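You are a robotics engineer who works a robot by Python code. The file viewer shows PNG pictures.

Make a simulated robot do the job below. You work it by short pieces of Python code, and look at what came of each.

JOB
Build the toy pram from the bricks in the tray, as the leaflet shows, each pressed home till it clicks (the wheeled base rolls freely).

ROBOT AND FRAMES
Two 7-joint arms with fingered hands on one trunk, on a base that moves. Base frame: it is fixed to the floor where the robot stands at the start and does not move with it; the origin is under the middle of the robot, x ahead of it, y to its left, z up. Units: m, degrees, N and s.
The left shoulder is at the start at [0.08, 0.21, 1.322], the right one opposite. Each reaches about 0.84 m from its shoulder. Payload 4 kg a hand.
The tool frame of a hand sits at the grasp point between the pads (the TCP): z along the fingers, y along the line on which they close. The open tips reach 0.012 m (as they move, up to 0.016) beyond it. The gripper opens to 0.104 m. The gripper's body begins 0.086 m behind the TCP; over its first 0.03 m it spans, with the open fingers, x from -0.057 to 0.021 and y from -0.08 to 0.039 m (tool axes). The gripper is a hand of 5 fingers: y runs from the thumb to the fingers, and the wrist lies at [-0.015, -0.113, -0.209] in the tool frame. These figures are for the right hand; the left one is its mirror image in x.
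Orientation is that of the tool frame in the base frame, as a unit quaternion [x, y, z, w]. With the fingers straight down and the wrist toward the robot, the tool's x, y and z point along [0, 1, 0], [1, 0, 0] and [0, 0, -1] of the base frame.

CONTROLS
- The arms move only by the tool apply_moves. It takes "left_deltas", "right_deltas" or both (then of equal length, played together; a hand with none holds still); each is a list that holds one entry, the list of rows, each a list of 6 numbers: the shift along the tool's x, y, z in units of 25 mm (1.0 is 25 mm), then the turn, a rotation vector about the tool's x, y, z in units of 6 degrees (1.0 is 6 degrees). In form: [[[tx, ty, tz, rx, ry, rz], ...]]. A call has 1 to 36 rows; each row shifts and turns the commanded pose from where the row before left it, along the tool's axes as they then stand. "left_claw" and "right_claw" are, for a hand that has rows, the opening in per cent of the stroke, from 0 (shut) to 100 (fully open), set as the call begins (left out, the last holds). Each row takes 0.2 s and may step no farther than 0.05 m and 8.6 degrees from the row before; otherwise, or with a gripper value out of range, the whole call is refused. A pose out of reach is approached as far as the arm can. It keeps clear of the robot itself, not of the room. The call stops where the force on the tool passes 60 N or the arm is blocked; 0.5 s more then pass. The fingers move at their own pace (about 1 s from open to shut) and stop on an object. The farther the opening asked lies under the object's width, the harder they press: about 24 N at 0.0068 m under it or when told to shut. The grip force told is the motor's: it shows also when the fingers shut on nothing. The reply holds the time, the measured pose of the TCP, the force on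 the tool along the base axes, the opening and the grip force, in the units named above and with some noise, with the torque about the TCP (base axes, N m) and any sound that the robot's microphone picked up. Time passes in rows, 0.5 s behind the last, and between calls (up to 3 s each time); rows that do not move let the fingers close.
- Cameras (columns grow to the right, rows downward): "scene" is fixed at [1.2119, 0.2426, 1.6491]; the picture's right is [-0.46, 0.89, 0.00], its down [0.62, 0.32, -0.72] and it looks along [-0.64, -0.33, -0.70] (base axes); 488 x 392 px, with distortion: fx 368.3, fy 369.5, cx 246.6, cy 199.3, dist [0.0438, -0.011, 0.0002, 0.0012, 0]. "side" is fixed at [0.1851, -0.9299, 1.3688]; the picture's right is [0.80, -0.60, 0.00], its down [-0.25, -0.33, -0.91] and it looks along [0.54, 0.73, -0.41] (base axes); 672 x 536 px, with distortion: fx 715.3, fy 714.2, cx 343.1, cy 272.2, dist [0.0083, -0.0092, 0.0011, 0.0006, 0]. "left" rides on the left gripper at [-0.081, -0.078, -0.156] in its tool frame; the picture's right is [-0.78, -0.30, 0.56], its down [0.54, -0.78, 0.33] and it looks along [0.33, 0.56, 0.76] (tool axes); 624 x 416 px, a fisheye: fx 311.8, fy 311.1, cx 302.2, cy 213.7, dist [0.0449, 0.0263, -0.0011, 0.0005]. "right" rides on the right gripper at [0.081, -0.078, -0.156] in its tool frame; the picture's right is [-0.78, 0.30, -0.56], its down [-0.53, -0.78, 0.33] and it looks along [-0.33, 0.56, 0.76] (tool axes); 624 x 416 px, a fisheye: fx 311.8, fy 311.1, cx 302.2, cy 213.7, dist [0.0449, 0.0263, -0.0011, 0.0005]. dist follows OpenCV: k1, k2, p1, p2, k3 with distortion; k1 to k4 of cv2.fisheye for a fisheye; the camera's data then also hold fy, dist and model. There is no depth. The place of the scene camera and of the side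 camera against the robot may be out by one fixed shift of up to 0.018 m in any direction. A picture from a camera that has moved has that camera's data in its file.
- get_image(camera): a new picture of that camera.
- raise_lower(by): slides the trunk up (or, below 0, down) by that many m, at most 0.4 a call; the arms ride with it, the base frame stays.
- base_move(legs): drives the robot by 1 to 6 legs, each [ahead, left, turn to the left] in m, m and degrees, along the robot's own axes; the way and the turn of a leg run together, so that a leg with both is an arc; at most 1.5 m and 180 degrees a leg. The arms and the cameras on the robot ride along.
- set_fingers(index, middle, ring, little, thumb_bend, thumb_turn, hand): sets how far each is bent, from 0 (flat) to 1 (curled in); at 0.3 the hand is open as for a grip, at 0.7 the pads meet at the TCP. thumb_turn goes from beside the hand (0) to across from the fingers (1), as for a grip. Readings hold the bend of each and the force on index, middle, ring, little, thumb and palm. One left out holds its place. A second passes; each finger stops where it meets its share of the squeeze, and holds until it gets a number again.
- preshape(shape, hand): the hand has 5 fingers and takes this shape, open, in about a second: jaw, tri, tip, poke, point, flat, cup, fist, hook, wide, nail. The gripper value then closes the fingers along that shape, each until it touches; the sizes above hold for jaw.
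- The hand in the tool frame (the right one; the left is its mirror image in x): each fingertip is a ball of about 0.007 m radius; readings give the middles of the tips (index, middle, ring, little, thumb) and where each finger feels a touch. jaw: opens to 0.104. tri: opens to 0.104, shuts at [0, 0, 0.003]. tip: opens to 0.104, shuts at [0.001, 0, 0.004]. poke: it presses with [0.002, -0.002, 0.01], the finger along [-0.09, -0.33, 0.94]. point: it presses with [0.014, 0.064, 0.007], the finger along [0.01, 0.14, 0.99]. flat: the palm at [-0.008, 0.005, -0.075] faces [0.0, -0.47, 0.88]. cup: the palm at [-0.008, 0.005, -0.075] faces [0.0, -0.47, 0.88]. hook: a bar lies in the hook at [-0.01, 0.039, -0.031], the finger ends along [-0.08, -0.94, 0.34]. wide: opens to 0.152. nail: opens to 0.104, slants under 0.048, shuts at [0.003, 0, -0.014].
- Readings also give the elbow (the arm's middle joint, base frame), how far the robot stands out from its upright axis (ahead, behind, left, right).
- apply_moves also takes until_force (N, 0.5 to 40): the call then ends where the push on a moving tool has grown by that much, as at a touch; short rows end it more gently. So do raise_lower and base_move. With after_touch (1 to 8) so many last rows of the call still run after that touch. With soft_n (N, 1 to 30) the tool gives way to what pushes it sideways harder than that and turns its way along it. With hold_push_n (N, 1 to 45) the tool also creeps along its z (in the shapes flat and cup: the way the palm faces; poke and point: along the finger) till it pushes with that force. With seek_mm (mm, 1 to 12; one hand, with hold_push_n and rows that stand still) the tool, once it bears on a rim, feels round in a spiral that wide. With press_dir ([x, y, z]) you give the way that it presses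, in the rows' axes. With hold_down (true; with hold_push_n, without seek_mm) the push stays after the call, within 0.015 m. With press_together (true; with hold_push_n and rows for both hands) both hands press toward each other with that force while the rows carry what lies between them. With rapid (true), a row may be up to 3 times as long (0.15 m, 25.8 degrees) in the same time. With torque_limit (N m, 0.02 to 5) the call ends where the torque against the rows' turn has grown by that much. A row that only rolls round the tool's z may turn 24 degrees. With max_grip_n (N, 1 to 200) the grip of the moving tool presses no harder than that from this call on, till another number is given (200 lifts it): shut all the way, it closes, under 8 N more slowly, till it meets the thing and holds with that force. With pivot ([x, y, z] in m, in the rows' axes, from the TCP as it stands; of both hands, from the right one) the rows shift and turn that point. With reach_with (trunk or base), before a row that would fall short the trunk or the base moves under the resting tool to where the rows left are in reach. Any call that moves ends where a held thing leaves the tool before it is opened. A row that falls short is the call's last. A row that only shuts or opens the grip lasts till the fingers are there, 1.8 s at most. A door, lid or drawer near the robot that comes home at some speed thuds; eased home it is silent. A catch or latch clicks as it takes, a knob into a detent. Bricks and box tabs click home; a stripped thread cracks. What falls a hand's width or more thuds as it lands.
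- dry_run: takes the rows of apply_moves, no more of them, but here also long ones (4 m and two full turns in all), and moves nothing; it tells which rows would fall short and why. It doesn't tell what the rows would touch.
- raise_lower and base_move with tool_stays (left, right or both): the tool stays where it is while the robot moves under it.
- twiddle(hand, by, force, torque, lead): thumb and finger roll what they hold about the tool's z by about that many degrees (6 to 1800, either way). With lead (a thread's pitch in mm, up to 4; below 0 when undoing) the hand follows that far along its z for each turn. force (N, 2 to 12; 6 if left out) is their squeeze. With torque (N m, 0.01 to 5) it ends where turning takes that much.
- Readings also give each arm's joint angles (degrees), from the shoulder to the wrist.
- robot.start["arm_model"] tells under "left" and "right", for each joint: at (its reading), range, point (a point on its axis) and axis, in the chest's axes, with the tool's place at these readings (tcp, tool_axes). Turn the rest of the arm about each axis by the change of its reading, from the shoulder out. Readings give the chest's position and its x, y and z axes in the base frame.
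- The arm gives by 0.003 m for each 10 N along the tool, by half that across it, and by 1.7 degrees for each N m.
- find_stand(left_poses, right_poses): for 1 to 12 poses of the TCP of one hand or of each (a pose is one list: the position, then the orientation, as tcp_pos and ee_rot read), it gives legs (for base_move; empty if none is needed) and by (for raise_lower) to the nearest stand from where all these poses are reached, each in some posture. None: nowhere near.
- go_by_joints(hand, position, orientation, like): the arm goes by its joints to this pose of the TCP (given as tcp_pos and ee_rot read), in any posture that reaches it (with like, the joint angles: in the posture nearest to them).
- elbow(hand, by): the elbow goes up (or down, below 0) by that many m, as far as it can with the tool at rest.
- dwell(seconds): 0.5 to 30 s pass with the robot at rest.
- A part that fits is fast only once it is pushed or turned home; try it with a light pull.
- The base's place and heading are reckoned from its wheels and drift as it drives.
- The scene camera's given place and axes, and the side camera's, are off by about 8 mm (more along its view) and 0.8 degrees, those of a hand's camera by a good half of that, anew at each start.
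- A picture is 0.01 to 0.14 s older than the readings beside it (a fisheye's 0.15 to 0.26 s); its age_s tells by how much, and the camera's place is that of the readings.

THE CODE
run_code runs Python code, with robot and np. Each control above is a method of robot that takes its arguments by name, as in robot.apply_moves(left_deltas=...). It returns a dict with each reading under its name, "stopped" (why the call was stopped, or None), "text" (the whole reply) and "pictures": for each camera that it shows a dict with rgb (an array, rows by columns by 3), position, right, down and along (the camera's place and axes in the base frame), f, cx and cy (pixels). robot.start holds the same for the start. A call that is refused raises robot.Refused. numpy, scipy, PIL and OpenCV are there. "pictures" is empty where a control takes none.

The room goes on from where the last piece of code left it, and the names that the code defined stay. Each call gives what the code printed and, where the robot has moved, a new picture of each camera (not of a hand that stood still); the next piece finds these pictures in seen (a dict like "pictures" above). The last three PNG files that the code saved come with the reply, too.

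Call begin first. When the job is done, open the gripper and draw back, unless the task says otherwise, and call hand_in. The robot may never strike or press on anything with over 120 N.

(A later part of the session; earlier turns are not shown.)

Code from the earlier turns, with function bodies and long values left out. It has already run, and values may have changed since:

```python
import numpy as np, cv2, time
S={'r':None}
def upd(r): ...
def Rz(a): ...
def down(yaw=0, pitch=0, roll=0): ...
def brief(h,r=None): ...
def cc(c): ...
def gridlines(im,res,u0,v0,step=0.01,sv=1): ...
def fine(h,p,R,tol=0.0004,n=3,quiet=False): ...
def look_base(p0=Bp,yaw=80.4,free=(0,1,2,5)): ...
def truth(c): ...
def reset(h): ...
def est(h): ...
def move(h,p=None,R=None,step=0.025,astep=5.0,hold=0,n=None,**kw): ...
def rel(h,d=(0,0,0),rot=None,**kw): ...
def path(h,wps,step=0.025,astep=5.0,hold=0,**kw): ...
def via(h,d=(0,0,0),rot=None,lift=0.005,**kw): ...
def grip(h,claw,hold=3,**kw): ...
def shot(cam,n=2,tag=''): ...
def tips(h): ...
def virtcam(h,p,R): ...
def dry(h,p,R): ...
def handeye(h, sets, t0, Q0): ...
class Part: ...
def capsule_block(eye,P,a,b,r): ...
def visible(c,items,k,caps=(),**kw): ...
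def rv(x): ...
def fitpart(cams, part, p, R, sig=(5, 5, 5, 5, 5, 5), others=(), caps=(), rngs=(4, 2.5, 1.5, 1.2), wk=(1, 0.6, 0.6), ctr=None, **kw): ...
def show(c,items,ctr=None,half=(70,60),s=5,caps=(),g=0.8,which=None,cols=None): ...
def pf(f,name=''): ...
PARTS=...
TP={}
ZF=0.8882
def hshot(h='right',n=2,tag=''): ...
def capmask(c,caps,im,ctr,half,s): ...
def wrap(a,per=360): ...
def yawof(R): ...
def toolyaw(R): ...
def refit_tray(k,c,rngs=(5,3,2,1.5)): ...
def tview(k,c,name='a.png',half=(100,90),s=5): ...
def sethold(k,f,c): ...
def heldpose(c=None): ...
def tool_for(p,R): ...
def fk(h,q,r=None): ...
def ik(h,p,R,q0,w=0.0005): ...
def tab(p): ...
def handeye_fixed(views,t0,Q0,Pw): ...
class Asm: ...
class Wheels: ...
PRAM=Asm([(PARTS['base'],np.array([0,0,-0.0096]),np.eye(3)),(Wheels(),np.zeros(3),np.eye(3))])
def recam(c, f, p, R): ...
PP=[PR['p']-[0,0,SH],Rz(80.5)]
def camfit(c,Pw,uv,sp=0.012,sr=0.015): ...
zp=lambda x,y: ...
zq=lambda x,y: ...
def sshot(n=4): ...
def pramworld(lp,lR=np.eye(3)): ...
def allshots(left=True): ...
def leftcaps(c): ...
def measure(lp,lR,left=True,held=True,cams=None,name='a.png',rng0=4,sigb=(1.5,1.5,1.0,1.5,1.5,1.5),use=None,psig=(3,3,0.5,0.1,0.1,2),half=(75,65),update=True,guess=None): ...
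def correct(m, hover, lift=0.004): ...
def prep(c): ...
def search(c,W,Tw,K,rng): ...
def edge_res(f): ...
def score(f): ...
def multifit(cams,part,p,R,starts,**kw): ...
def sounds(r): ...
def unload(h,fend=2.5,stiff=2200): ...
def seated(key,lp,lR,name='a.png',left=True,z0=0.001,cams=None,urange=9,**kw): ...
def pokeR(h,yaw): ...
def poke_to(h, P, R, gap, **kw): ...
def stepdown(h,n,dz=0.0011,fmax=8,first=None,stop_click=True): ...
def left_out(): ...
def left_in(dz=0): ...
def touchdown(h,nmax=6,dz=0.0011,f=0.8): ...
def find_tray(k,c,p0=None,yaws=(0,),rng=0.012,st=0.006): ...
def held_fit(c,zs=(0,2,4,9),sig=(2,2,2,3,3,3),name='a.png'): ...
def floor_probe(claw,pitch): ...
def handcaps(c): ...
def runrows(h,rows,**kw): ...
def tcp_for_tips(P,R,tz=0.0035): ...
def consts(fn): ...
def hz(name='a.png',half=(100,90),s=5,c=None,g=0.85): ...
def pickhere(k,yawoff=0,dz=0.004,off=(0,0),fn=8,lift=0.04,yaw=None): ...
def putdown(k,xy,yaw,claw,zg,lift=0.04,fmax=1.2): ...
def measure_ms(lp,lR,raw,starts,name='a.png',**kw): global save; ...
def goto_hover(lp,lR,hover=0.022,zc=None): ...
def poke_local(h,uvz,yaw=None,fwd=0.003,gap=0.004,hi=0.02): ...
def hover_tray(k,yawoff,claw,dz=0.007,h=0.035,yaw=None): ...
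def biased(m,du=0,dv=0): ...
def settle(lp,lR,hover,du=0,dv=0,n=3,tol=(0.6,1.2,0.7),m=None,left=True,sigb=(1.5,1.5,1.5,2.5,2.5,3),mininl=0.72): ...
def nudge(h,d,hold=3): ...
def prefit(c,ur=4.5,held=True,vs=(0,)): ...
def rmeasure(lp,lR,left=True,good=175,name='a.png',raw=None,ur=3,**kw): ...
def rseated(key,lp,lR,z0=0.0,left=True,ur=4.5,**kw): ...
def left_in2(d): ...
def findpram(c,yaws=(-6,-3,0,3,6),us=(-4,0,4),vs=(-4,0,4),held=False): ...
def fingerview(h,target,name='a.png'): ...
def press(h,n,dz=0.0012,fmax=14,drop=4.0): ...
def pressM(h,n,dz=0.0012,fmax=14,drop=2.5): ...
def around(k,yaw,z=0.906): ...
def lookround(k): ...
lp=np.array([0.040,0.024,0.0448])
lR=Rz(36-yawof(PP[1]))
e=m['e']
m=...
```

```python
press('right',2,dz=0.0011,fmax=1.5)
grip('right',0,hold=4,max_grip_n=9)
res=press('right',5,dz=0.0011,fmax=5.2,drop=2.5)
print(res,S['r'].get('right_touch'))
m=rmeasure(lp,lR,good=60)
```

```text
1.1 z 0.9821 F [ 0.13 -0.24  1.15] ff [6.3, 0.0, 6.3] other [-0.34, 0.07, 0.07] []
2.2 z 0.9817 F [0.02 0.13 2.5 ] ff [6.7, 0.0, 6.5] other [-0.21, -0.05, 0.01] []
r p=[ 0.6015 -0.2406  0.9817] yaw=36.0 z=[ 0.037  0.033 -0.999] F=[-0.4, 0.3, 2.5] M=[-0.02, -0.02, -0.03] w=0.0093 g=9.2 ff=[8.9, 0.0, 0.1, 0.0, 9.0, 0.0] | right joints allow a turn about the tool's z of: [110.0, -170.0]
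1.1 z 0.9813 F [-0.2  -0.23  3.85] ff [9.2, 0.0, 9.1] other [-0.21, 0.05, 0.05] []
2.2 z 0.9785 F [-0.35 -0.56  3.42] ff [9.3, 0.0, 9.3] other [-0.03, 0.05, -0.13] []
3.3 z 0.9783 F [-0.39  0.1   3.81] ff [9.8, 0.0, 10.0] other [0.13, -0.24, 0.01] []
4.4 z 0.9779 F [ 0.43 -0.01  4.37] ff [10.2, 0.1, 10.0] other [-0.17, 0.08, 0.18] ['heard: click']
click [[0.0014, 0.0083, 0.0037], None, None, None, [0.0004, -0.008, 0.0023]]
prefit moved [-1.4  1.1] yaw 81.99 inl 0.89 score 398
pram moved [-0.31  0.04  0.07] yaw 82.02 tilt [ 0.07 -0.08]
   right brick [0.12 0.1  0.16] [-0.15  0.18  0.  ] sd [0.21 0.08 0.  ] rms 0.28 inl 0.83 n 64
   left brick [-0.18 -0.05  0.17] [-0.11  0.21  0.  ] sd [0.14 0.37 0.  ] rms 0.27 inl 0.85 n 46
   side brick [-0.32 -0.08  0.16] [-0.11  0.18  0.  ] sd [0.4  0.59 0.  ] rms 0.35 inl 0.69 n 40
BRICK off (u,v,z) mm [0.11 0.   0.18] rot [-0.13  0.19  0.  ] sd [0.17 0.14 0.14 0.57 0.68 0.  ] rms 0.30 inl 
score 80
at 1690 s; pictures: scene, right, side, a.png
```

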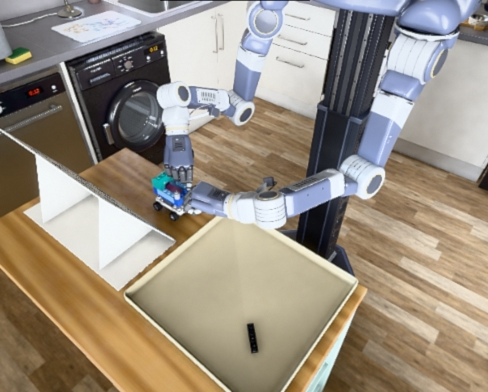

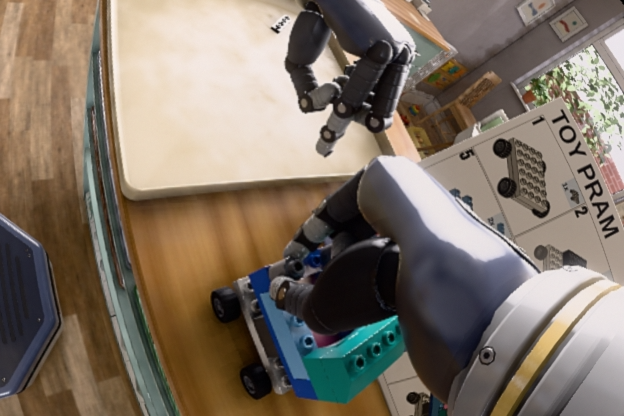

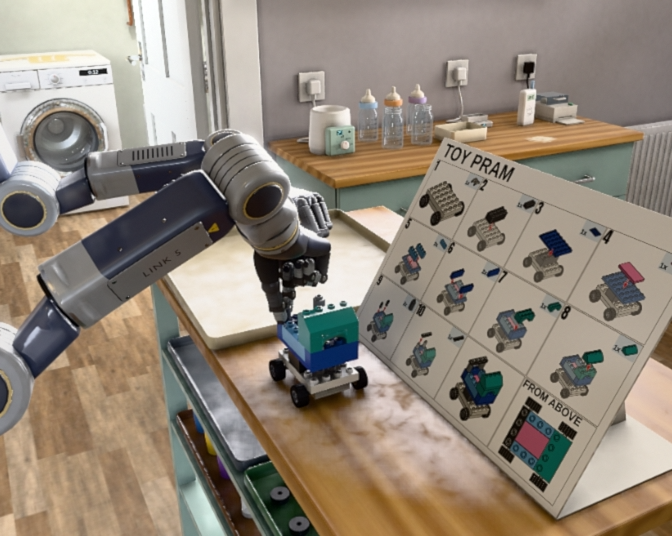

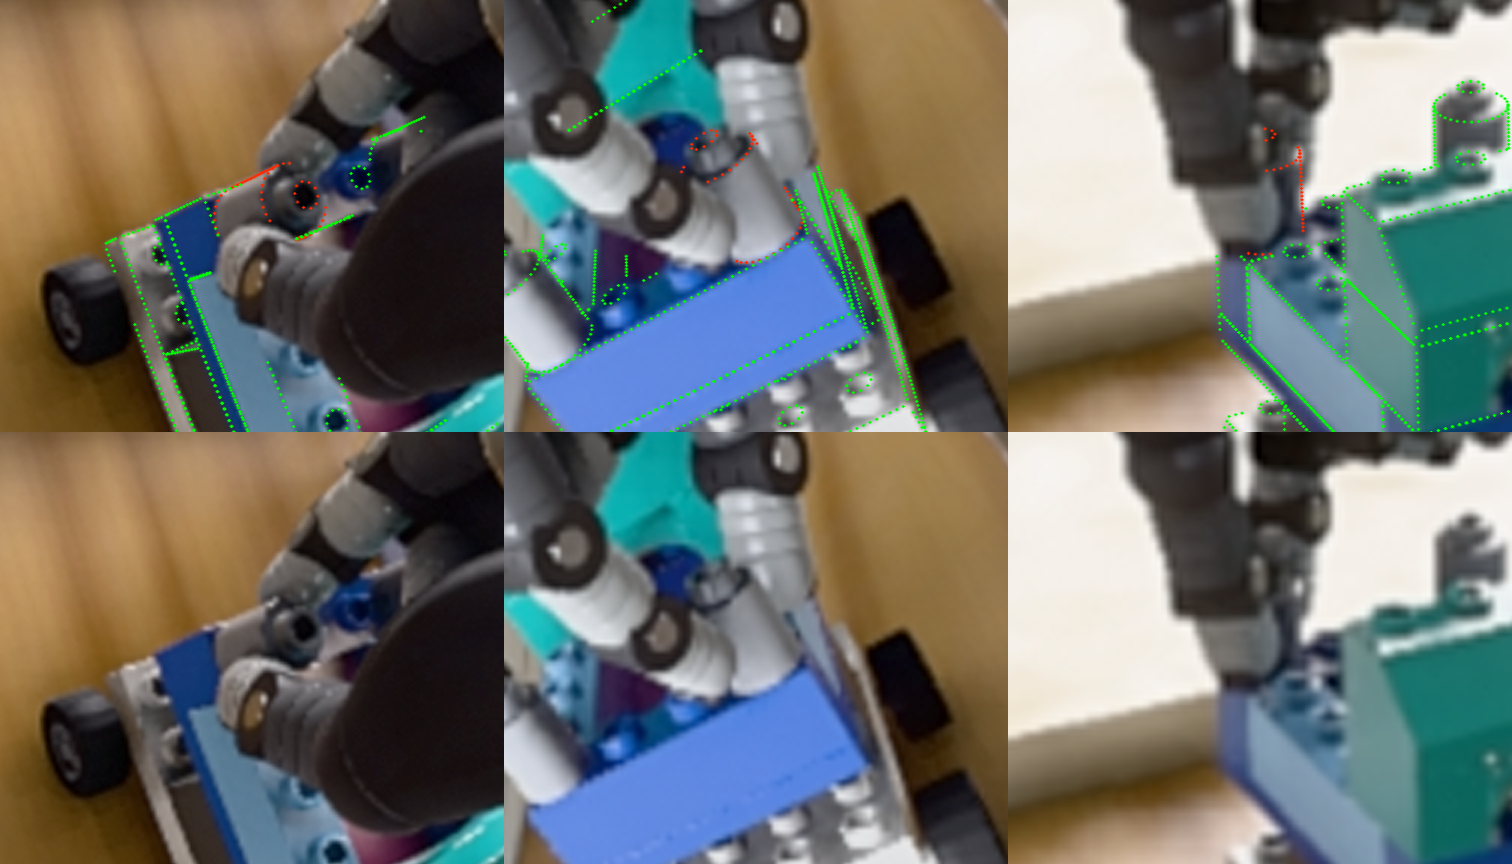

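```python
unload('right',fend=1.5)
grip('right',24,hold=6,max_grip_n=200)
rel('right',(0,0,0.03),step=0.005)
p0,R0=est('right'); move('right',p0+[0,0,0.03],down(toolyaw(R0)),step=0.01,hold=2)
m=rseated('roundA',lp,lR)
PRAM.items.append((PARTS['round'],lp.copy(),lR.copy()))
left_out()
P=np.r_[TP['black']['p'][:2],0.8825]; yb=yawof(TP['black']['R']); print(P,yb)
for y in (yb-90,yb+90,yb):
    print(round(y),dry('right',P,down(y)))
```

```text
unload F 4.68 up 1.4 []
  unload F 2.71 up 1.1 []
  F -0.02
r p=[ 0.6011 -0.2409  0.9784] yaw=35.8 z=[ 0.035  0.034 -0.999] F=[0.3, 0.5, 0.3] M=[0.0, 0.0, 0.0] w=0.0235 g=0.1 ff=[0.0, 0.0, 0.0, 0.0, 0.0, 0.1] | right joints allow a turn about the tool's z of: [110.0, -170.0]
r p=[ 0.6014 -0.2398  1.0091] yaw=35.8 z=[ 0.034  0.032 -0.999] F=[-0.1, -1.3, 0.3] M=[0.01, 0.0, -0.02] w=0.0235 g=0.0 ff=[0.0, 0.0, 0.0, 0.0, 0.0, 0.1] | right joints allow a turn about the tool's z of: [100.0, -170.0]
r p=[ 0.5994 -0.2416  1.0387] yaw=35.9 z=[ 0.004  0.003 -1.   ] F=[-0.2, 0.6, 0.4] M=[0.0, 0.01, -0.01] w=0.0235 g=0.1 ff=[0.1, 0.0, 0.0, 0.0, 0.0, 0.0] | right joints allow a turn about the tool's z of: [90.0, -170.0]
prefit moved [-1.   1.1] yaw 82.15 inl 0.84 score 525
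   right pram dx [-0.57  0.77  1.22  0.    0.29  0.04] rms 0.24 inl 0.91 n 1134
   left pram dx [-0.71 -0.05  0.53  0.3   0.23 -0.39] rms 0.28 inl 0.83 n 1455
   side pram dx [ 2.56  2.22 -1.85  0.03 -0.09 -0.29] rms 0.25 inl 0.90 n 1372
pram moved [-0.6   0.03  0.1 ] yaw 82.11 tilt [ 0.07 -0.06]
   scores [133. 137. 145. 147. 148.] [0.7, 0.6, 0.2, 0.1, 0.0]
   right brick [ 0.13 -0.31  0.12] [-1.51 -0.3   0.  ] sd [0.16 0.09 0.  ] rms 0.28 inl 0.76 n 98
   left brick [-0.22 -0.12  0.11] [-1.46 -0.27  0.  ] sd [0.09 0.37 0.  ] rms 0.34 inl 0.68 n 92
   side brick [-0.58 -0.16  0.09] [-1.49 -0.29  0.  ] sd [0.3  0.46 0.  ] rms 0.34 inl 0.70 n 86
BRICK off (u,v,z) mm [ 0.04 -0.18  0.12] rot [-1.48 -0.29  0.  ] sd [0.13 0.13 0.12 0.51 0.52 0.  ] rms 0.34 inl 0.77
left elbow [0.38, 0.2468, 1.037] [40.9, 20.0, 19.5, 98.4, 61.7, -69.6, -57.2]
[0.8722 0.1055 0.8825] 37.158203045423306
-53 right hand would fall short: row 10, 11, 12 (row 10: joint 4 at its end (1 is at the shoulder); short by 0.02 m and 4.0 degrees; no clear posture reaches the last pose from here; it does with the base 0.141 m ahead and 0.141 to the left; with reach_with the robot looks for a place from which the rows are in reach)
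127 right hand would fall short: row 8, 9, 10, 11, 12 (row 8: joint 4 at its end (1 is at the shoulder); short by 0.014 m and 3.0 degrees; no clear posture reaches the last pose from here; it does with the base 0.212 m ahead and 0.212 to the left; with reach_with the robot looks for a place from which the rows are in reach)
37 right hand would fall short: row 10, 11 (row 10: joint 4 at its end (1 is at the shoulder); short by 0.016 m and 0.0 degrees; no clear posture reaches the last pose from here; it does with the base 0.1 m ahead and 0.0 to the left and the trunk moved by -0.15; with reach_with the robot looks for a place from which the rows are in reach)
at 1704 s; pictures: scene, right, left, side, a.png
```

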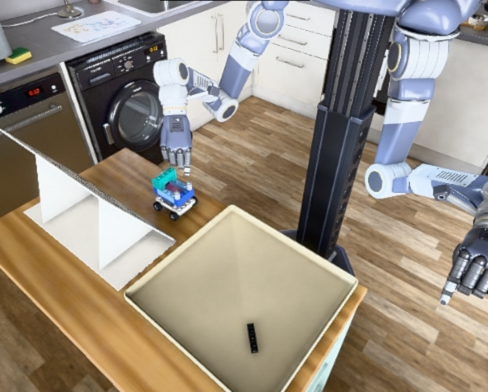

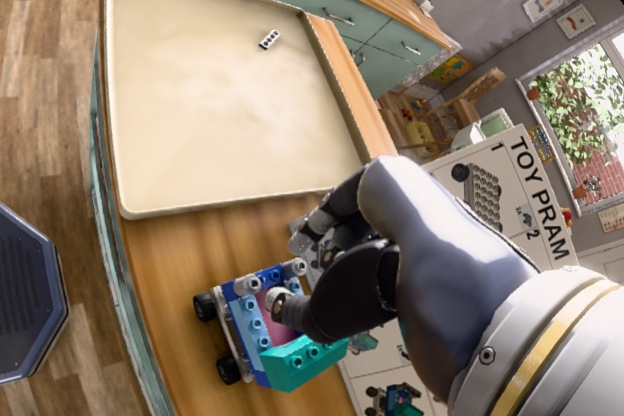

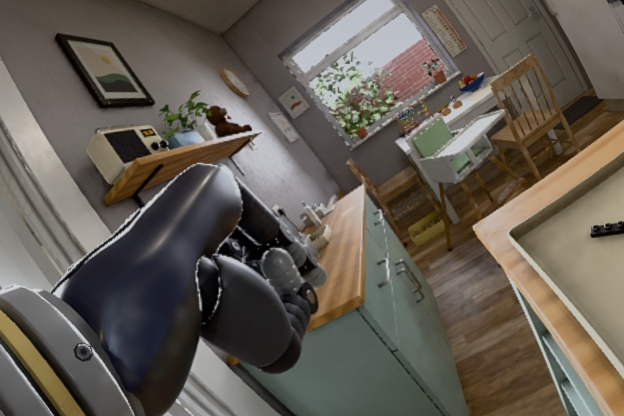

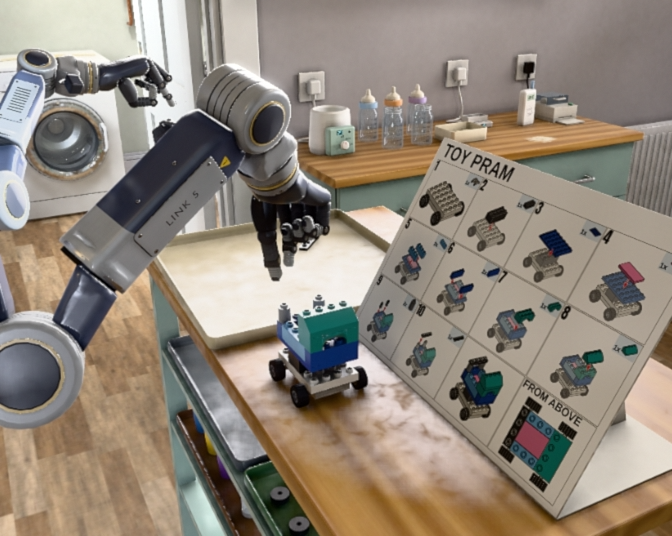

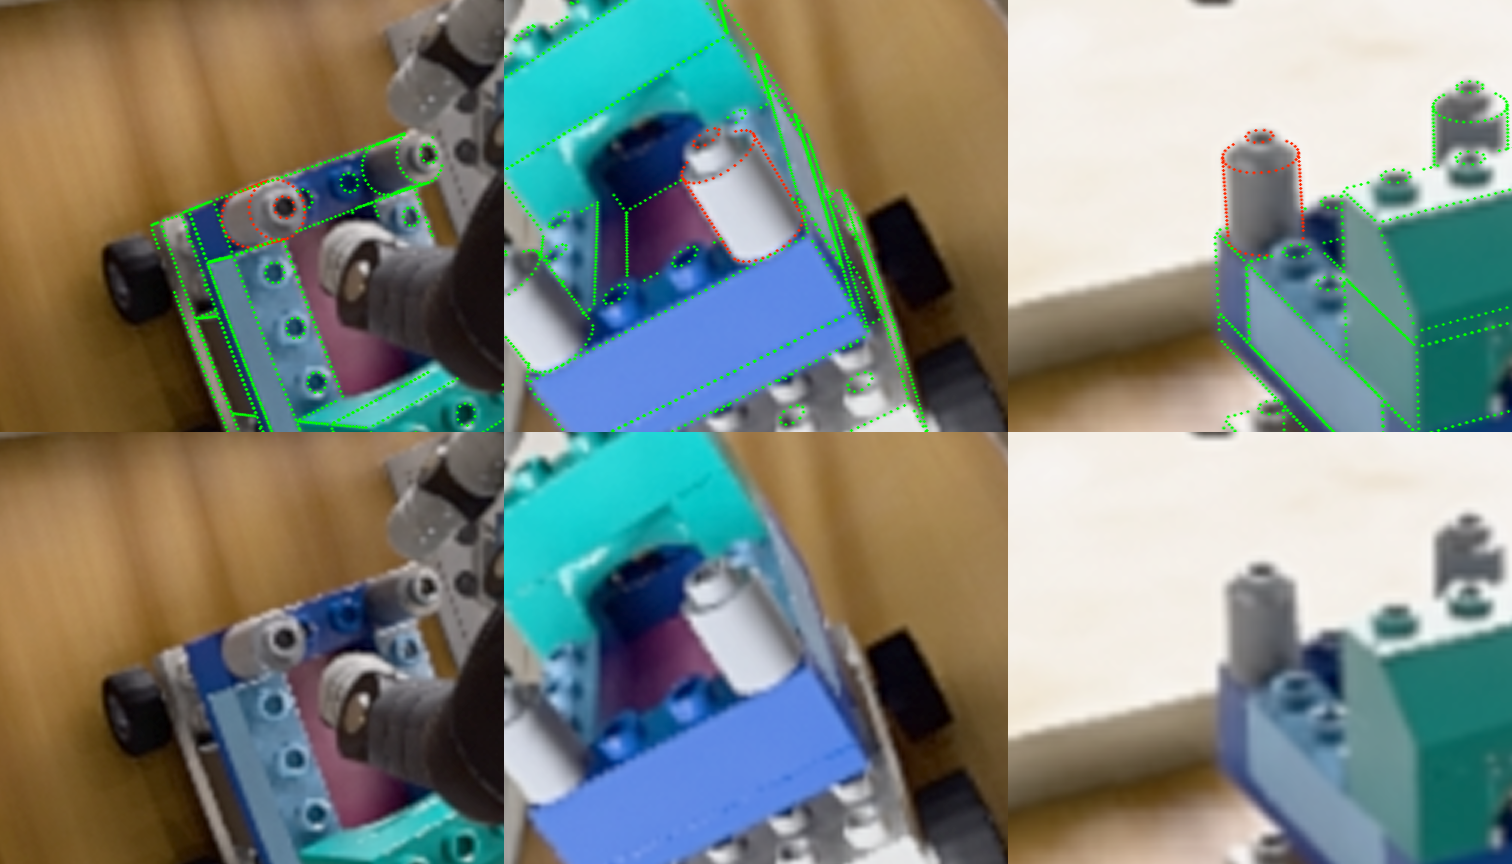

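```python
p0,R0=est('right')
path('right',[(np.r_[p0[:2],1.06],R0),(np.array([0.70,-0.05,1.07]),down(-20))],step=0.025,astep=6,hold=1)
r=upd(robot.preshape(shape='nail',hand='right')); reset('right')
grip('right',23,hold=4)
r=upd(robot.base_move(legs=[[0.055,0.15,0]])); print(r['stopped'],[ (k,r[k]) for k in r if k.startswith('base')])
r=upd(robot.raise_lower(by=-0.07)); print(r['stopped'])
reset('right'); reset('left'); brief('right',r)
print(np.array(S['r']['right_fingertips']).round(4))
print(dry('right',np.r_[TP['black']['p'][:2],0.88],down(-53)))
```

```text
r p=[ 0.7    -0.0505  1.0689] yaw=-19.5 z=[-0.002 -0.001 -1.   ] F=[0.0, 0.2, 1.0] M=[-0.01, 0.0, 0.0] w=0.0235 g=0.1 ff=[0.0, 0.1, 0.0, 0.0, 0.0, 0.0] | right joints allow a turn about the tool's z of: [100.0, -170.0]
r p=[ 0.7004 -0.05    1.0692] yaw=-20.0 z=[-0.    -0.003 -1.   ] F=[0.1, 1.0, 0.1] M=[0.0, 0.01, -0.01] w=0.0243 g=0.2 ff=[0.0, 0.0, 0.0, 0.1, 0.0, 0.1] | right joints allow a turn about the tool's z of: [100.0, -170.0]
None []
None
r p=[0.7819 0.087  1.0006] yaw=-20.1 z=[-0.    -0.003 -1.   ] F=[0.6, -0.5, -0.1] M=[-0.02, 0.0, 0.01] w=0.0243 g=0.0 ff=[0.0, 0.1, 0.0, 0.0, 0.0, 0.1]
[[ 0.0017  0.0194 -0.0138]
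 [-0.0085 -0.0046 -0.0469]
 [-0.0256 -0.0071 -0.0536]
 [-0.036  -0.0076 -0.0628]
 [ 0.0031 -0.0202 -0.0143]]
every row is in reach
at 1715 s; pictures: scene, right, left, side
```

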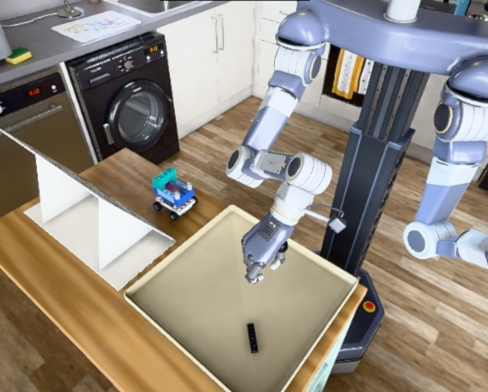

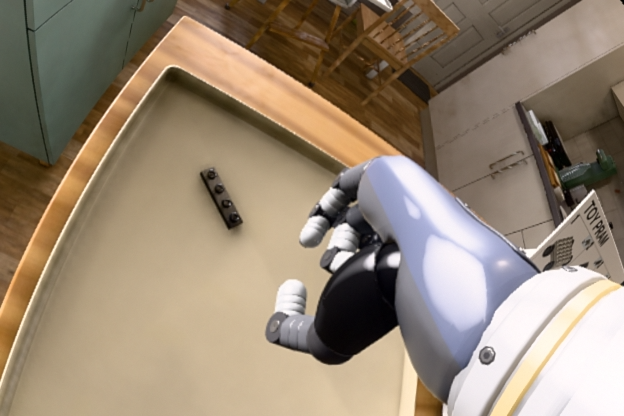

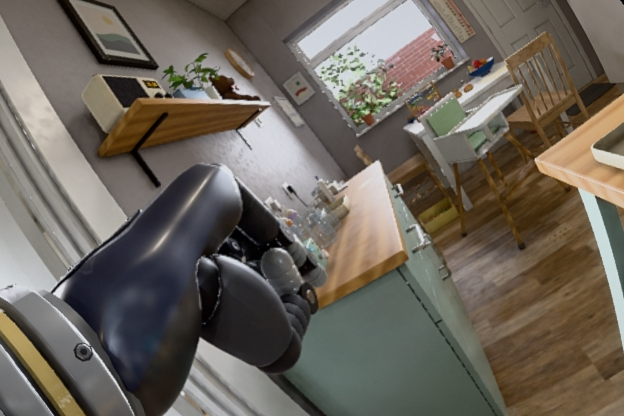

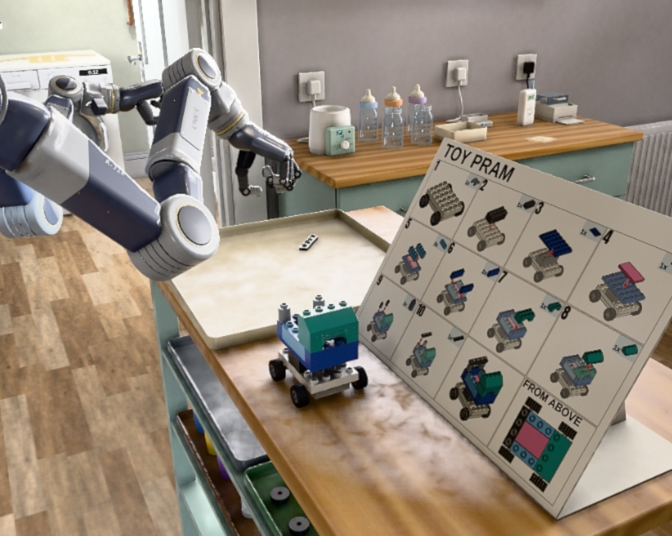

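```python
f=TP['black']; y=yawof(f['R'])-90; R=down(y)
P=np.r_[f['p'][:2],0.8825]-R[:,0]*0.002
path('right',[(np.r_[P[:2],0.96],R),(P+[0,0,0.03],R,0.012)],step=0.02,astep=6,hold=3)
c=hshot(); f=find_tray('black',c,rng=0.006,st=0.003); tview('black',c)
print(S['r']['right_elbow'], (c['tR'].T@(f['p']-c['tp'])*1e3).round(1))
```

```text
r p=[0.8702 0.1049 0.9115] yaw=-53.0 z=[-0.001  0.002 -1.   ] F=[0.3, 0.2, 0.1] M=[-0.02, -0.02, 0.0] w=0.0243 g=0.1 ff=[0.0, 0.1, 0.1, 0.0, 0.1, 0.0] | right joints allow a turn about the tool's z of: [20.0, -140.0]
black p [0.8724 0.1042 0.888 ] yaw 36.79 tilt [ 0. -0.] sd [0.09 0.21 0.37 0.   0.   0.2 ] rms 0.18 inl 0.92 n 144
[0.5556, -0.0092, 1.0957] [ 1.3  1.6 24. ]
at 1718 s; pictures: scene, right, side, a.png
```

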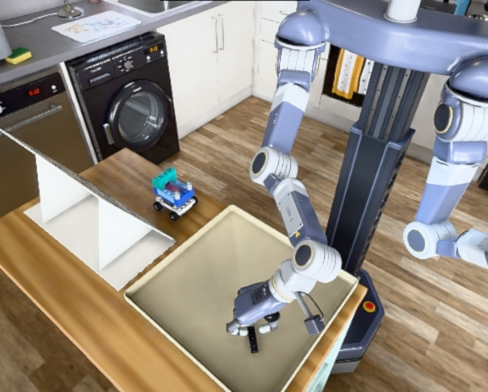

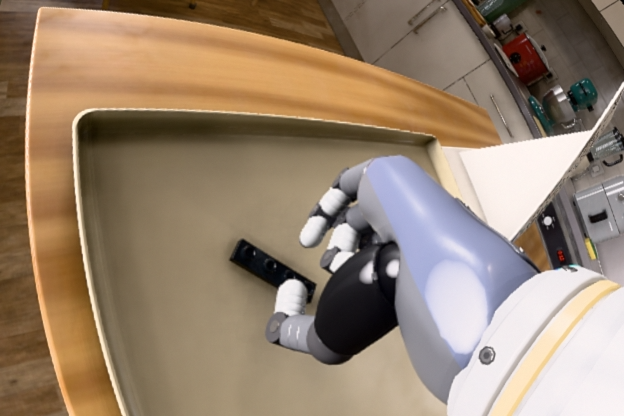

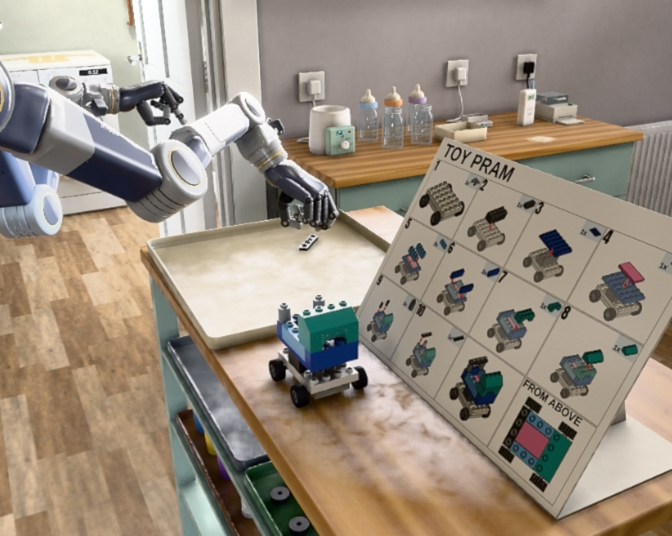

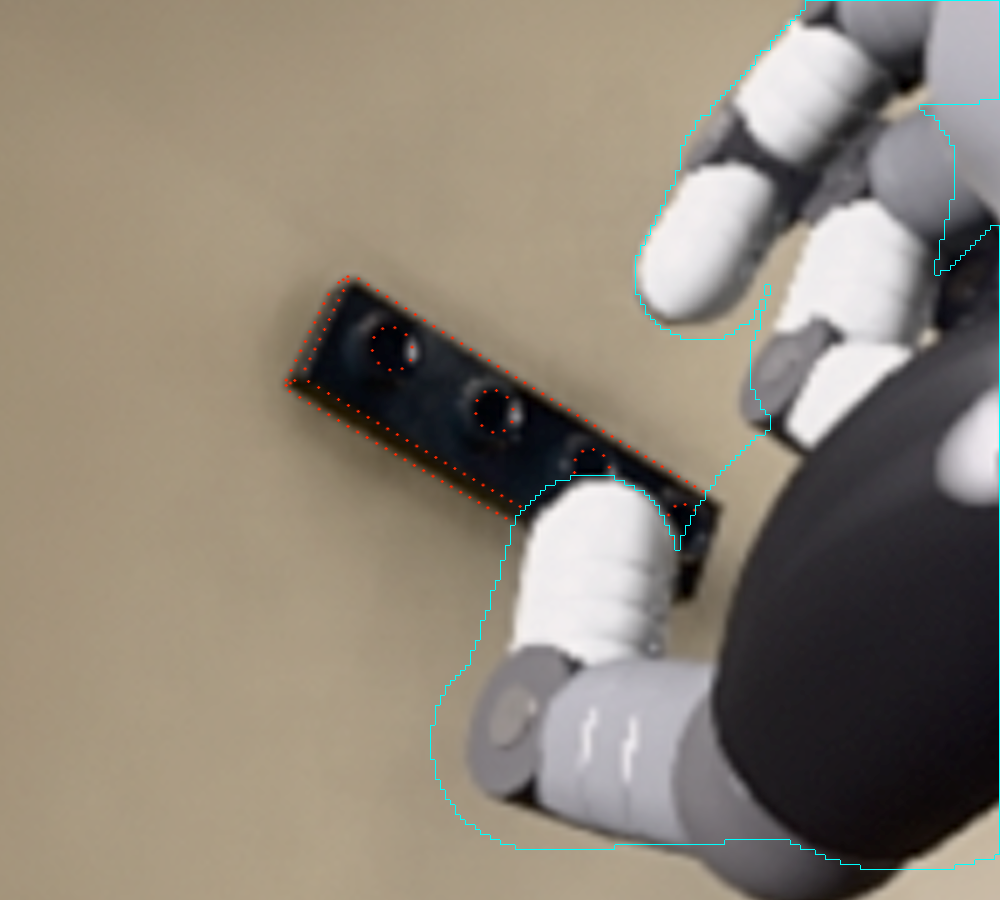

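```python
f=TP['black']; y=yawof(f['R'])-90; R=down(y)
P=np.r_[f['p'][:2],0.8825]-R[:,0]*0.0022+R[:,1]*0.0004
move('right',P+[0,0,0.014],R,step=0.005,hold=1,quiet=True)
move('right',P+[0,0,0.0035],R,step=0.003,hold=2,until_force=3)
stepdown('right',6,dz=0.0011,fmax=2.0)
c=hshot(); f=find_tray('black',c,rng=0.002,st=0.002); tview('black',c)
print((c['tR'].T@(f['p']-c['tp'])*1e3).round(1),S['r'].get('right_touch'))
```

```text
r p=[0.8712 0.1015 0.8845] yaw=-53.3 z=[ 0.001 -0.002 -1.   ] F=[-0.2, -0.2, 0.3] M=[0.02, 0.01, 0.01] w=0.0243 g=0.0 ff=[0.1, 0.0, 0.0, 0.0, 0.1, 0.1] | right joints allow a turn about the tool's z of: [10.0, -140.0]
down 1.1 p [0.8709, 0.1021, 0.8855] F [0.04 0.13 0.37] ff [0.0, 0.0, 0.0] tip [  1.7  19.4 -13.8] []
down 2.2 p [0.8704, 0.1021, 0.8831] F [-0.22  0.15  0.19] ff [0.0, 0.0, 0.0] tip [  1.7  19.4 -13.8] []
down 3.3 p [0.8707, 0.1022, 0.8828] F [-0.34 -0.15  0.18] ff [0.0, 0.0, 0.0] tip [  1.7  19.4 -13.8] []
down 4.4 p [0.8708, 0.1017, 0.8821] F [ 0.32 -0.48  1.33] ff [2.2, 0.0, 0.0] tip [  2.6  19.2 -13.4] []
down 5.5 p [0.8709, 0.1019, 0.8822] F [0.44 0.12 3.94] ff [3.7, 0.0, 0.0] tip [  2.   19.6 -13.9] []
black p [0.8715 0.1034 0.888 ] yaw 36.81 tilt [0. 0.] sd [0.09 0.24 0.36 0.   0.   0.27] rms 0.22 inl 0.90 n 134
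[ 1.4 -0.8 -5.8] [[0.0061, 0.0155, -0.0072], None, None, None, None]
at 1725 s; pictures: scene, right, side, a.png
```

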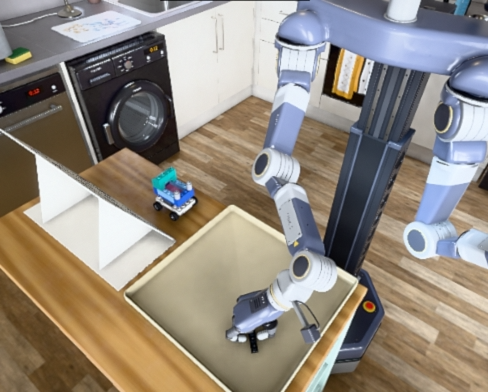

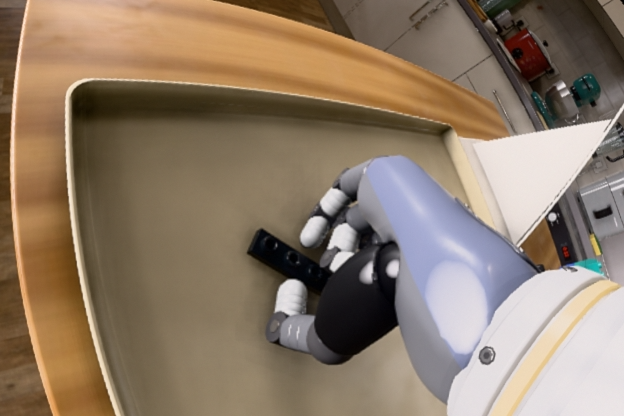

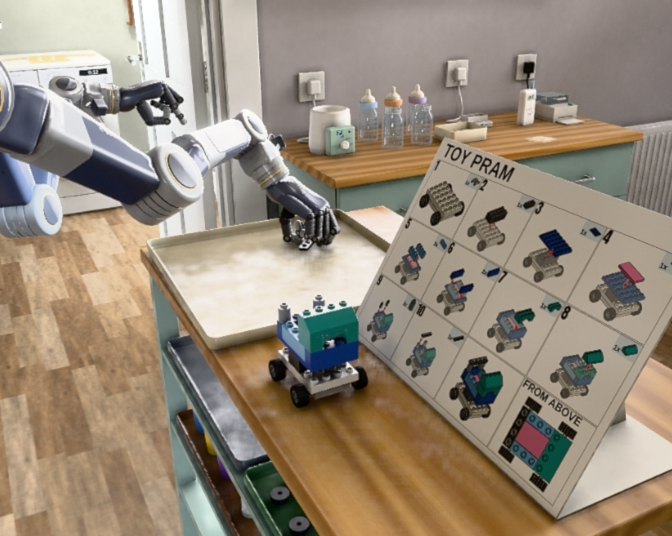

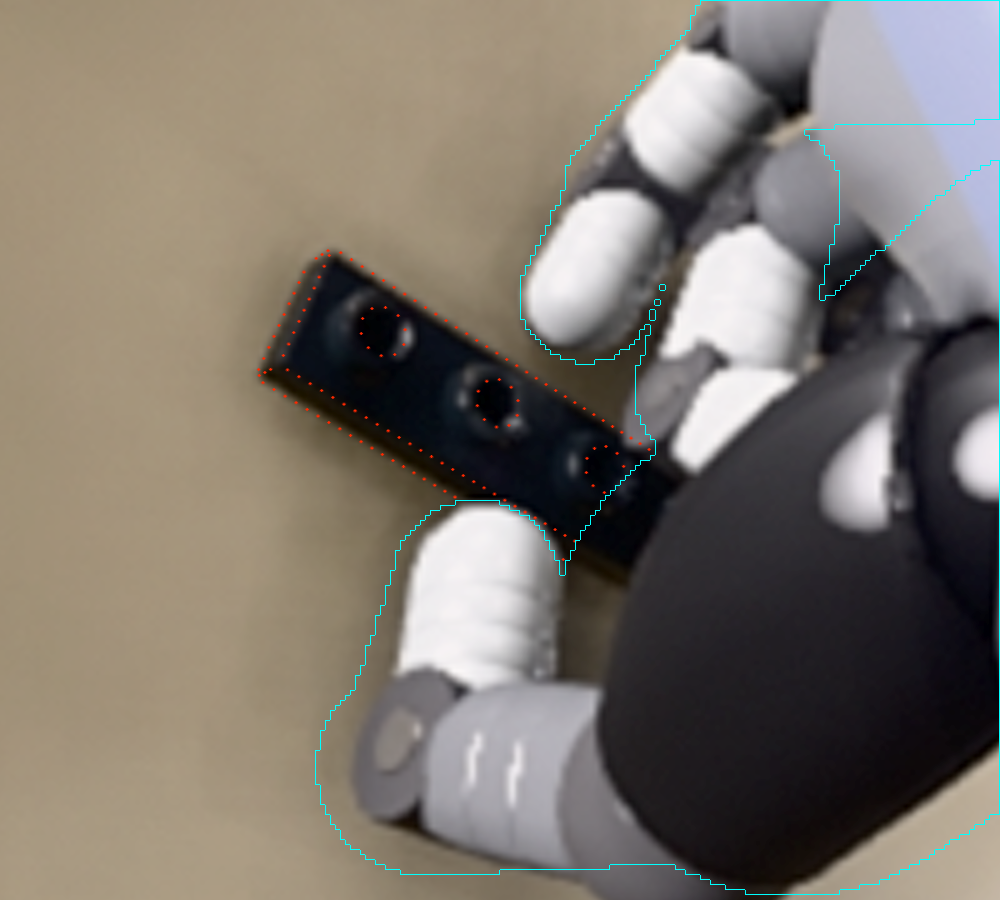

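```python
grip('right',0,hold=8,max_grip_n=5)
print(S['r'].get('right_touch'),np.array(S['r']['right_fingertips'])[[0,4]])
c=hshot(); f=find_tray('black',c,rng=0.002,st=0.002); sethold('black',TP['black'],c)
rel('right',(0,0,0.007),step=0.0018,hold=2)
c=hshot(); f=held_fit(c,name='h.png',sig=(2,2,2,6,6,4))
```

```text
r p=[0.8705 0.1015 0.8823] yaw=-53.4 z=[ 0.003 -0.001 -1.   ] F=[-0.7, -1.2, 3.1] M=[-0.01, 0.0, 0.05] w=0.0119 g=5.1 ff=[6.5, 0.0, 0.0, 0.0, 4.6, 0.0] | right joints allow a turn about the tool's z of: [10.0, -140.0]
[[0.0029, 0.0097, -0.0102], None, None, None, [0.0018, -0.0083, -0.0114]] [[ 0.0043  0.0112 -0.0143]
 [ 0.0032 -0.0138 -0.0149]]
black p [0.8721 0.1024 0.888 ] yaw 37.65 tilt [0. 0.] sd [0.1  0.25 0.37 0.   0.   0.33] rms 0.21 inl 0.90 n 107
held black t [ 1.83  0.23 -5.69] long axis [ 0.9998 -0.0181  0.0012] up [ 0.0013  0.0025 -1.    ]
r p=[0.8706 0.1017 0.8869] yaw=-53.4 z=[ 0.  0. -1.] F=[-0.2, 0.1, 0.5] M=[-0.01, 0.01, -0.02] w=0.0115 g=4.7 ff=[3.6, 0.0, 0.0, 0.1, 3.6, 0.0] | right joints allow a turn about the tool's z of: [10.0, -140.0]
 p [0.8727 0.1018 0.8895] yaw 38.69 tilt [-0.74  2.48] sd [0.25 0.5  0.84 1.5  1.62 0.68] rms 0.16 inl 0.95 n 110
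[55. 54. 55. 55. 56. 19.]
in tool [ 1.3  1.4 -2.4] touch [[0.0011, 0.0079, -0.0101], None, None, None, [0.0014, -0.01, -0.011]] tips [[4.3, 11.2, -14.3], [-8.7, -2.5, -57.1], [3.2, -13.8, -14.9]]
at 1730 s; pictures: scene, right, side, h.png
```

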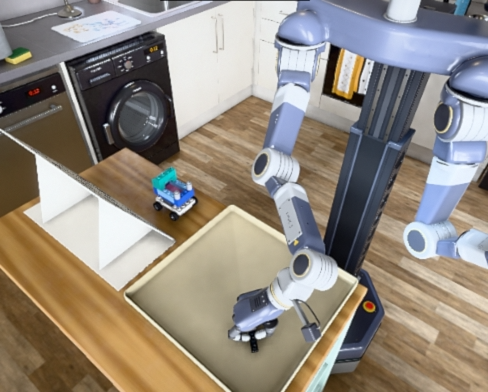

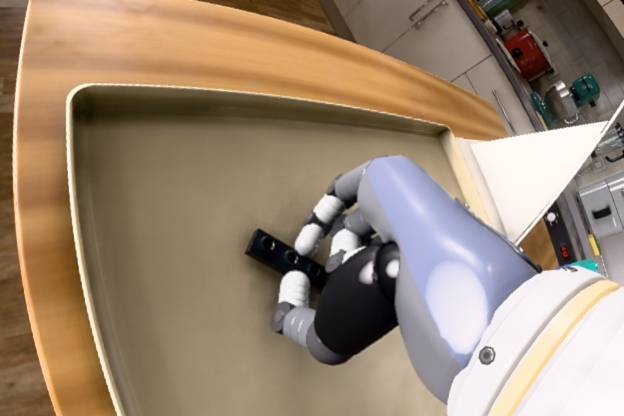

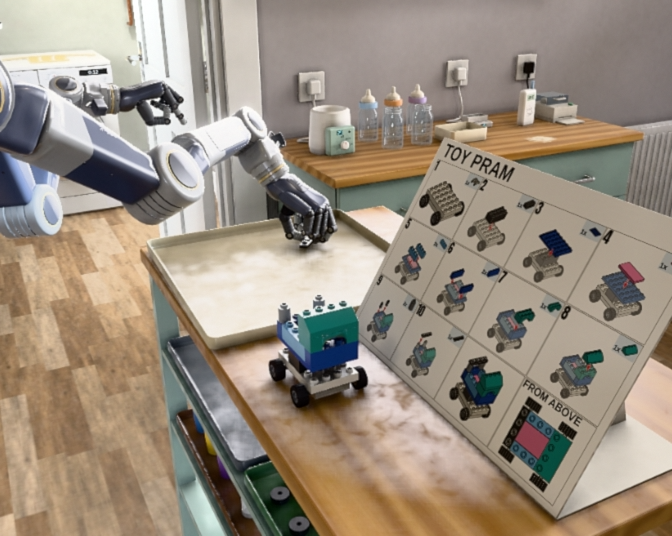

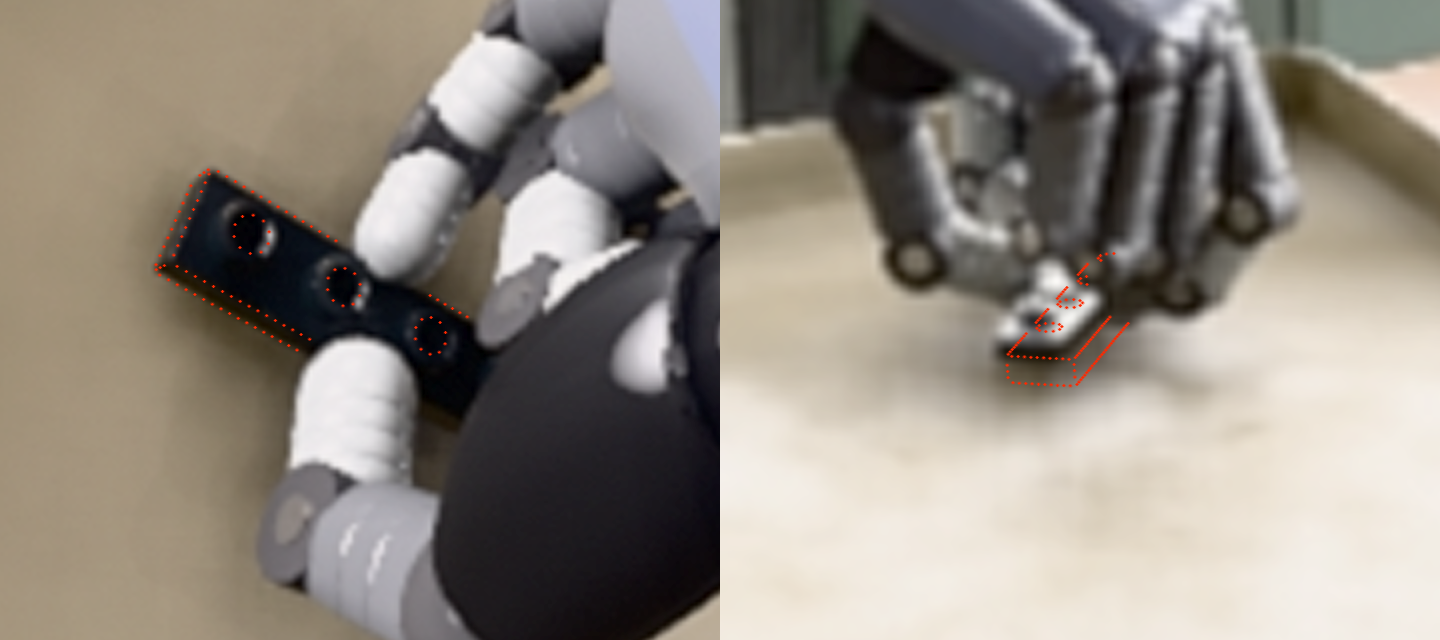

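```python
tgt=np.array([0.755,-0.035,0.899])
print(dry('right',tgt,down(40)))
rel('right',(0,0,0.010),step=0.004,quiet=True)
move('right',tgt,down(40),step=0.012,astep=6,hold=2)
c=hshot(); f=held_fit(c,name='h.png',sig=(2,2,2,6,6,4))
print('long axis in tool',(c['tR'].T@f['R'][:,0]).round(3),'up',(c['tR'].T@f['R'][:,2]).round(3))
```

```text
every row is in reach
r p=[ 0.7549 -0.0345  0.8987] yaw=40.2 z=[ 0.  0. -1.] F=[-0.2, -0.3, 0.7] M=[-0.06, 0.0, 0.03] w=0.0101 g=5.4 ff=[4.2, 0.1, 0.0, 0.0, 4.5, 0.0] | right joints allow a turn about the tool's z of: [120.0, -150.0]
 p [ 0.7547 -0.0336  0.8996] yaw 127.76 tilt [-15.24   4.3 ] sd [0.52 0.16 0.95 1.14 1.42 0.65] rms 0.14 inl 0.97 n 117
[12. 23. 22. 61. 65. 65.]
in tool [ 1.1  0.6 -0.7] touch [[0.0002, 0.0064, -0.0079], None, None, None, [0.0017, -0.0101, -0.009]] tips [[4.2, 11.6, -13.7], [-8.7, -2.5, -57.1], [3.2, -15.4, -14.7]]
long axis in tool [0.973 0.039 0.225] up [ 0.229 -0.155 -0.961]
at 1736 s; pictures: scene, right, side, h.png
```

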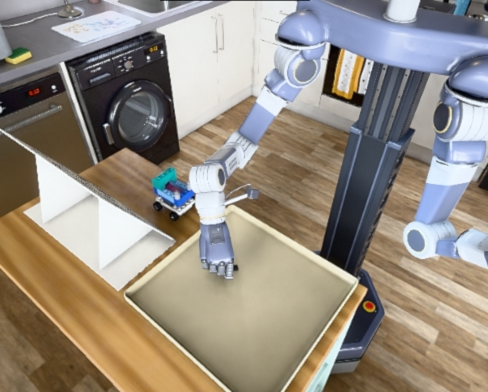

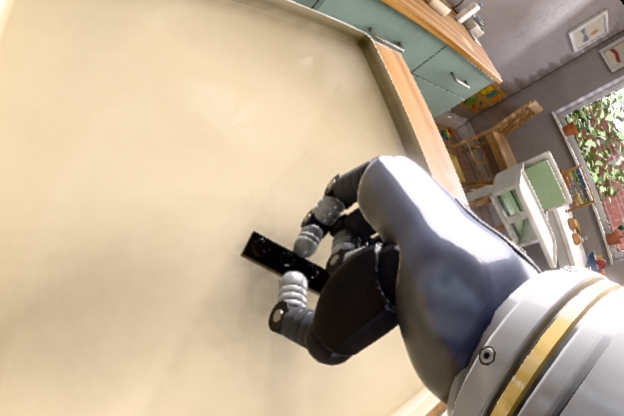

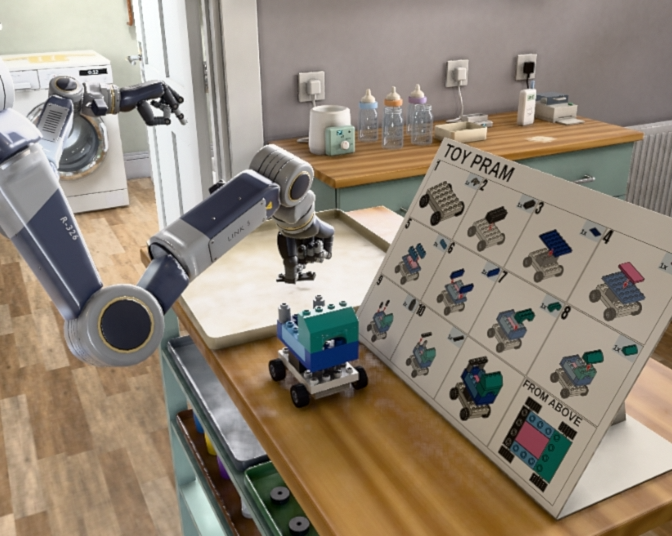

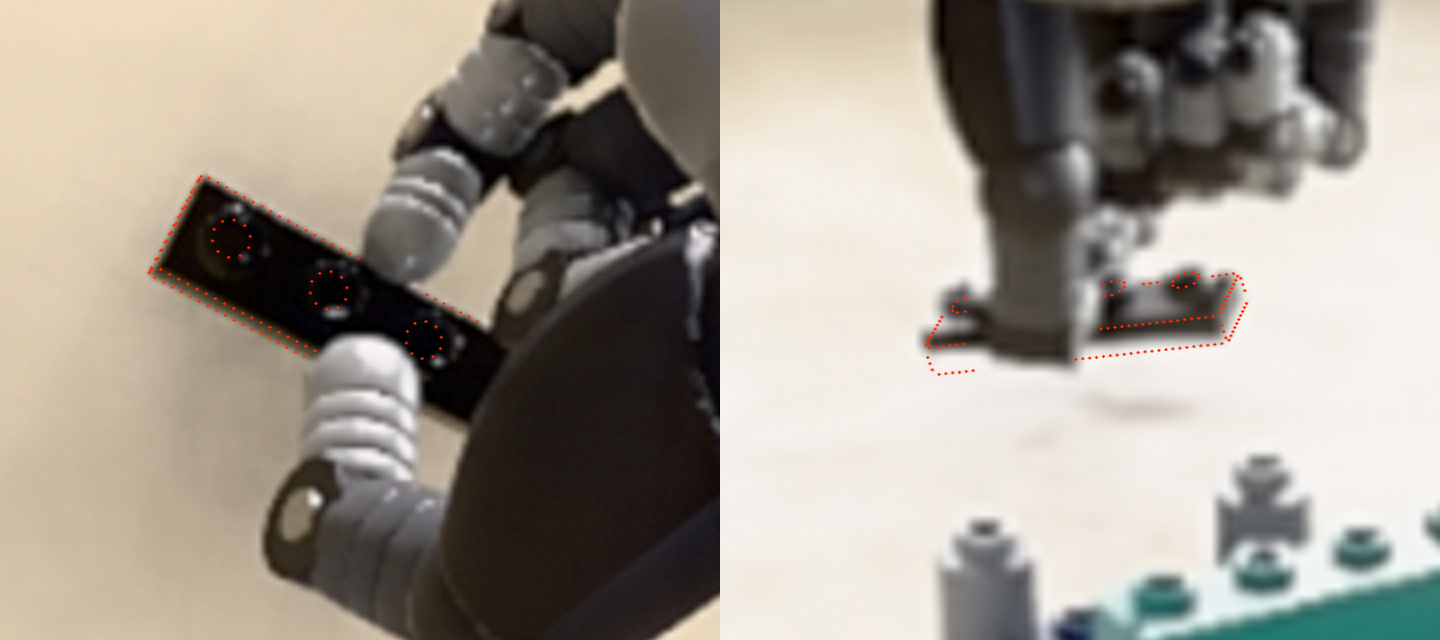

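```python
move('right',np.r_[tgt[:2],0.889],down(40),step=0.003,hold=1,until_force=3)
stepdown('right',6,dz=0.0012,fmax=1.0)
grip('right',23,hold=5)
rel('right',(0,0,0.025),step=0.006,hold=2)
c=hshot(); TP['black']['p']=np.r_[tgt[:2],ZF]; TP['black']['R']=Rz(129)
f=find_tray('black',c,yaws=(-5,0,5),rng=0.004,st=0.004); tview('black',c)
```

```text
r p=[ 0.7543 -0.0353  0.8883] yaw=40.0 z=[ 0.  0. -1.] F=[-0.9, -0.6, -0.1] M=[-0.01, 0.0, 0.03] w=0.0101 g=4.9 ff=[4.3, 0.1, 0.0, 0.1, 5.0, 0.0] | right joints allow a turn about the tool's z of: [120.0, -150.0]
down 1.2 p [0.755, -0.0338, 0.8875] F [-0.33 -0.23  0.26] ff [4.3, 0.0, 5.2] tip [  4.2  11.6 -13.7] []
down 2.4 p [0.7563, -0.0344, 0.8858] F [ 0.29  0.03 -0.04] ff [4.4, 0.0, 5.2] tip [  4.2  11.6 -13.7] []
down 3.6 p [0.756, -0.0346, 0.8853] F [1.16 0.97 2.7 ] ff [5.8, 0.0, 5.1] tip [  3.4  10.9 -13.6] []
r p=[ 0.756  -0.0347  0.8857] yaw=40.1 z=[ 0.  0. -1.] F=[0.0, -0.5, -0.4] M=[0.01, 0.01, 0.01] w=0.0235 g=0.1 ff=[0.0, 0.1, 0.0, 0.1, 0.0, 0.0] | right joints allow a turn about the tool's z of: [120.0, -150.0]
r p=[ 0.7565 -0.0349  0.9089] yaw=40.1 z=[ 0.002 -0.001 -1.   ] F=[-0.5, -1.2, -0.4] M=[0.0, 0.02, 0.02] w=0.0235 g=0.0 ff=[0.0, 0.0, 0.1, 0.1, 0.0, 0.0] | right joints allow a turn about the tool's z of: [110.0, -150.0]
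black p [ 0.7523 -0.0344  0.888 ] yaw 129.77 tilt [0. 0.] sd [0.21 0.1  0.38 0.   0.   0.22] rms 0.24 inl 0.89 n 139
at 1743 s; pictures: scene, right, side, a.png
```

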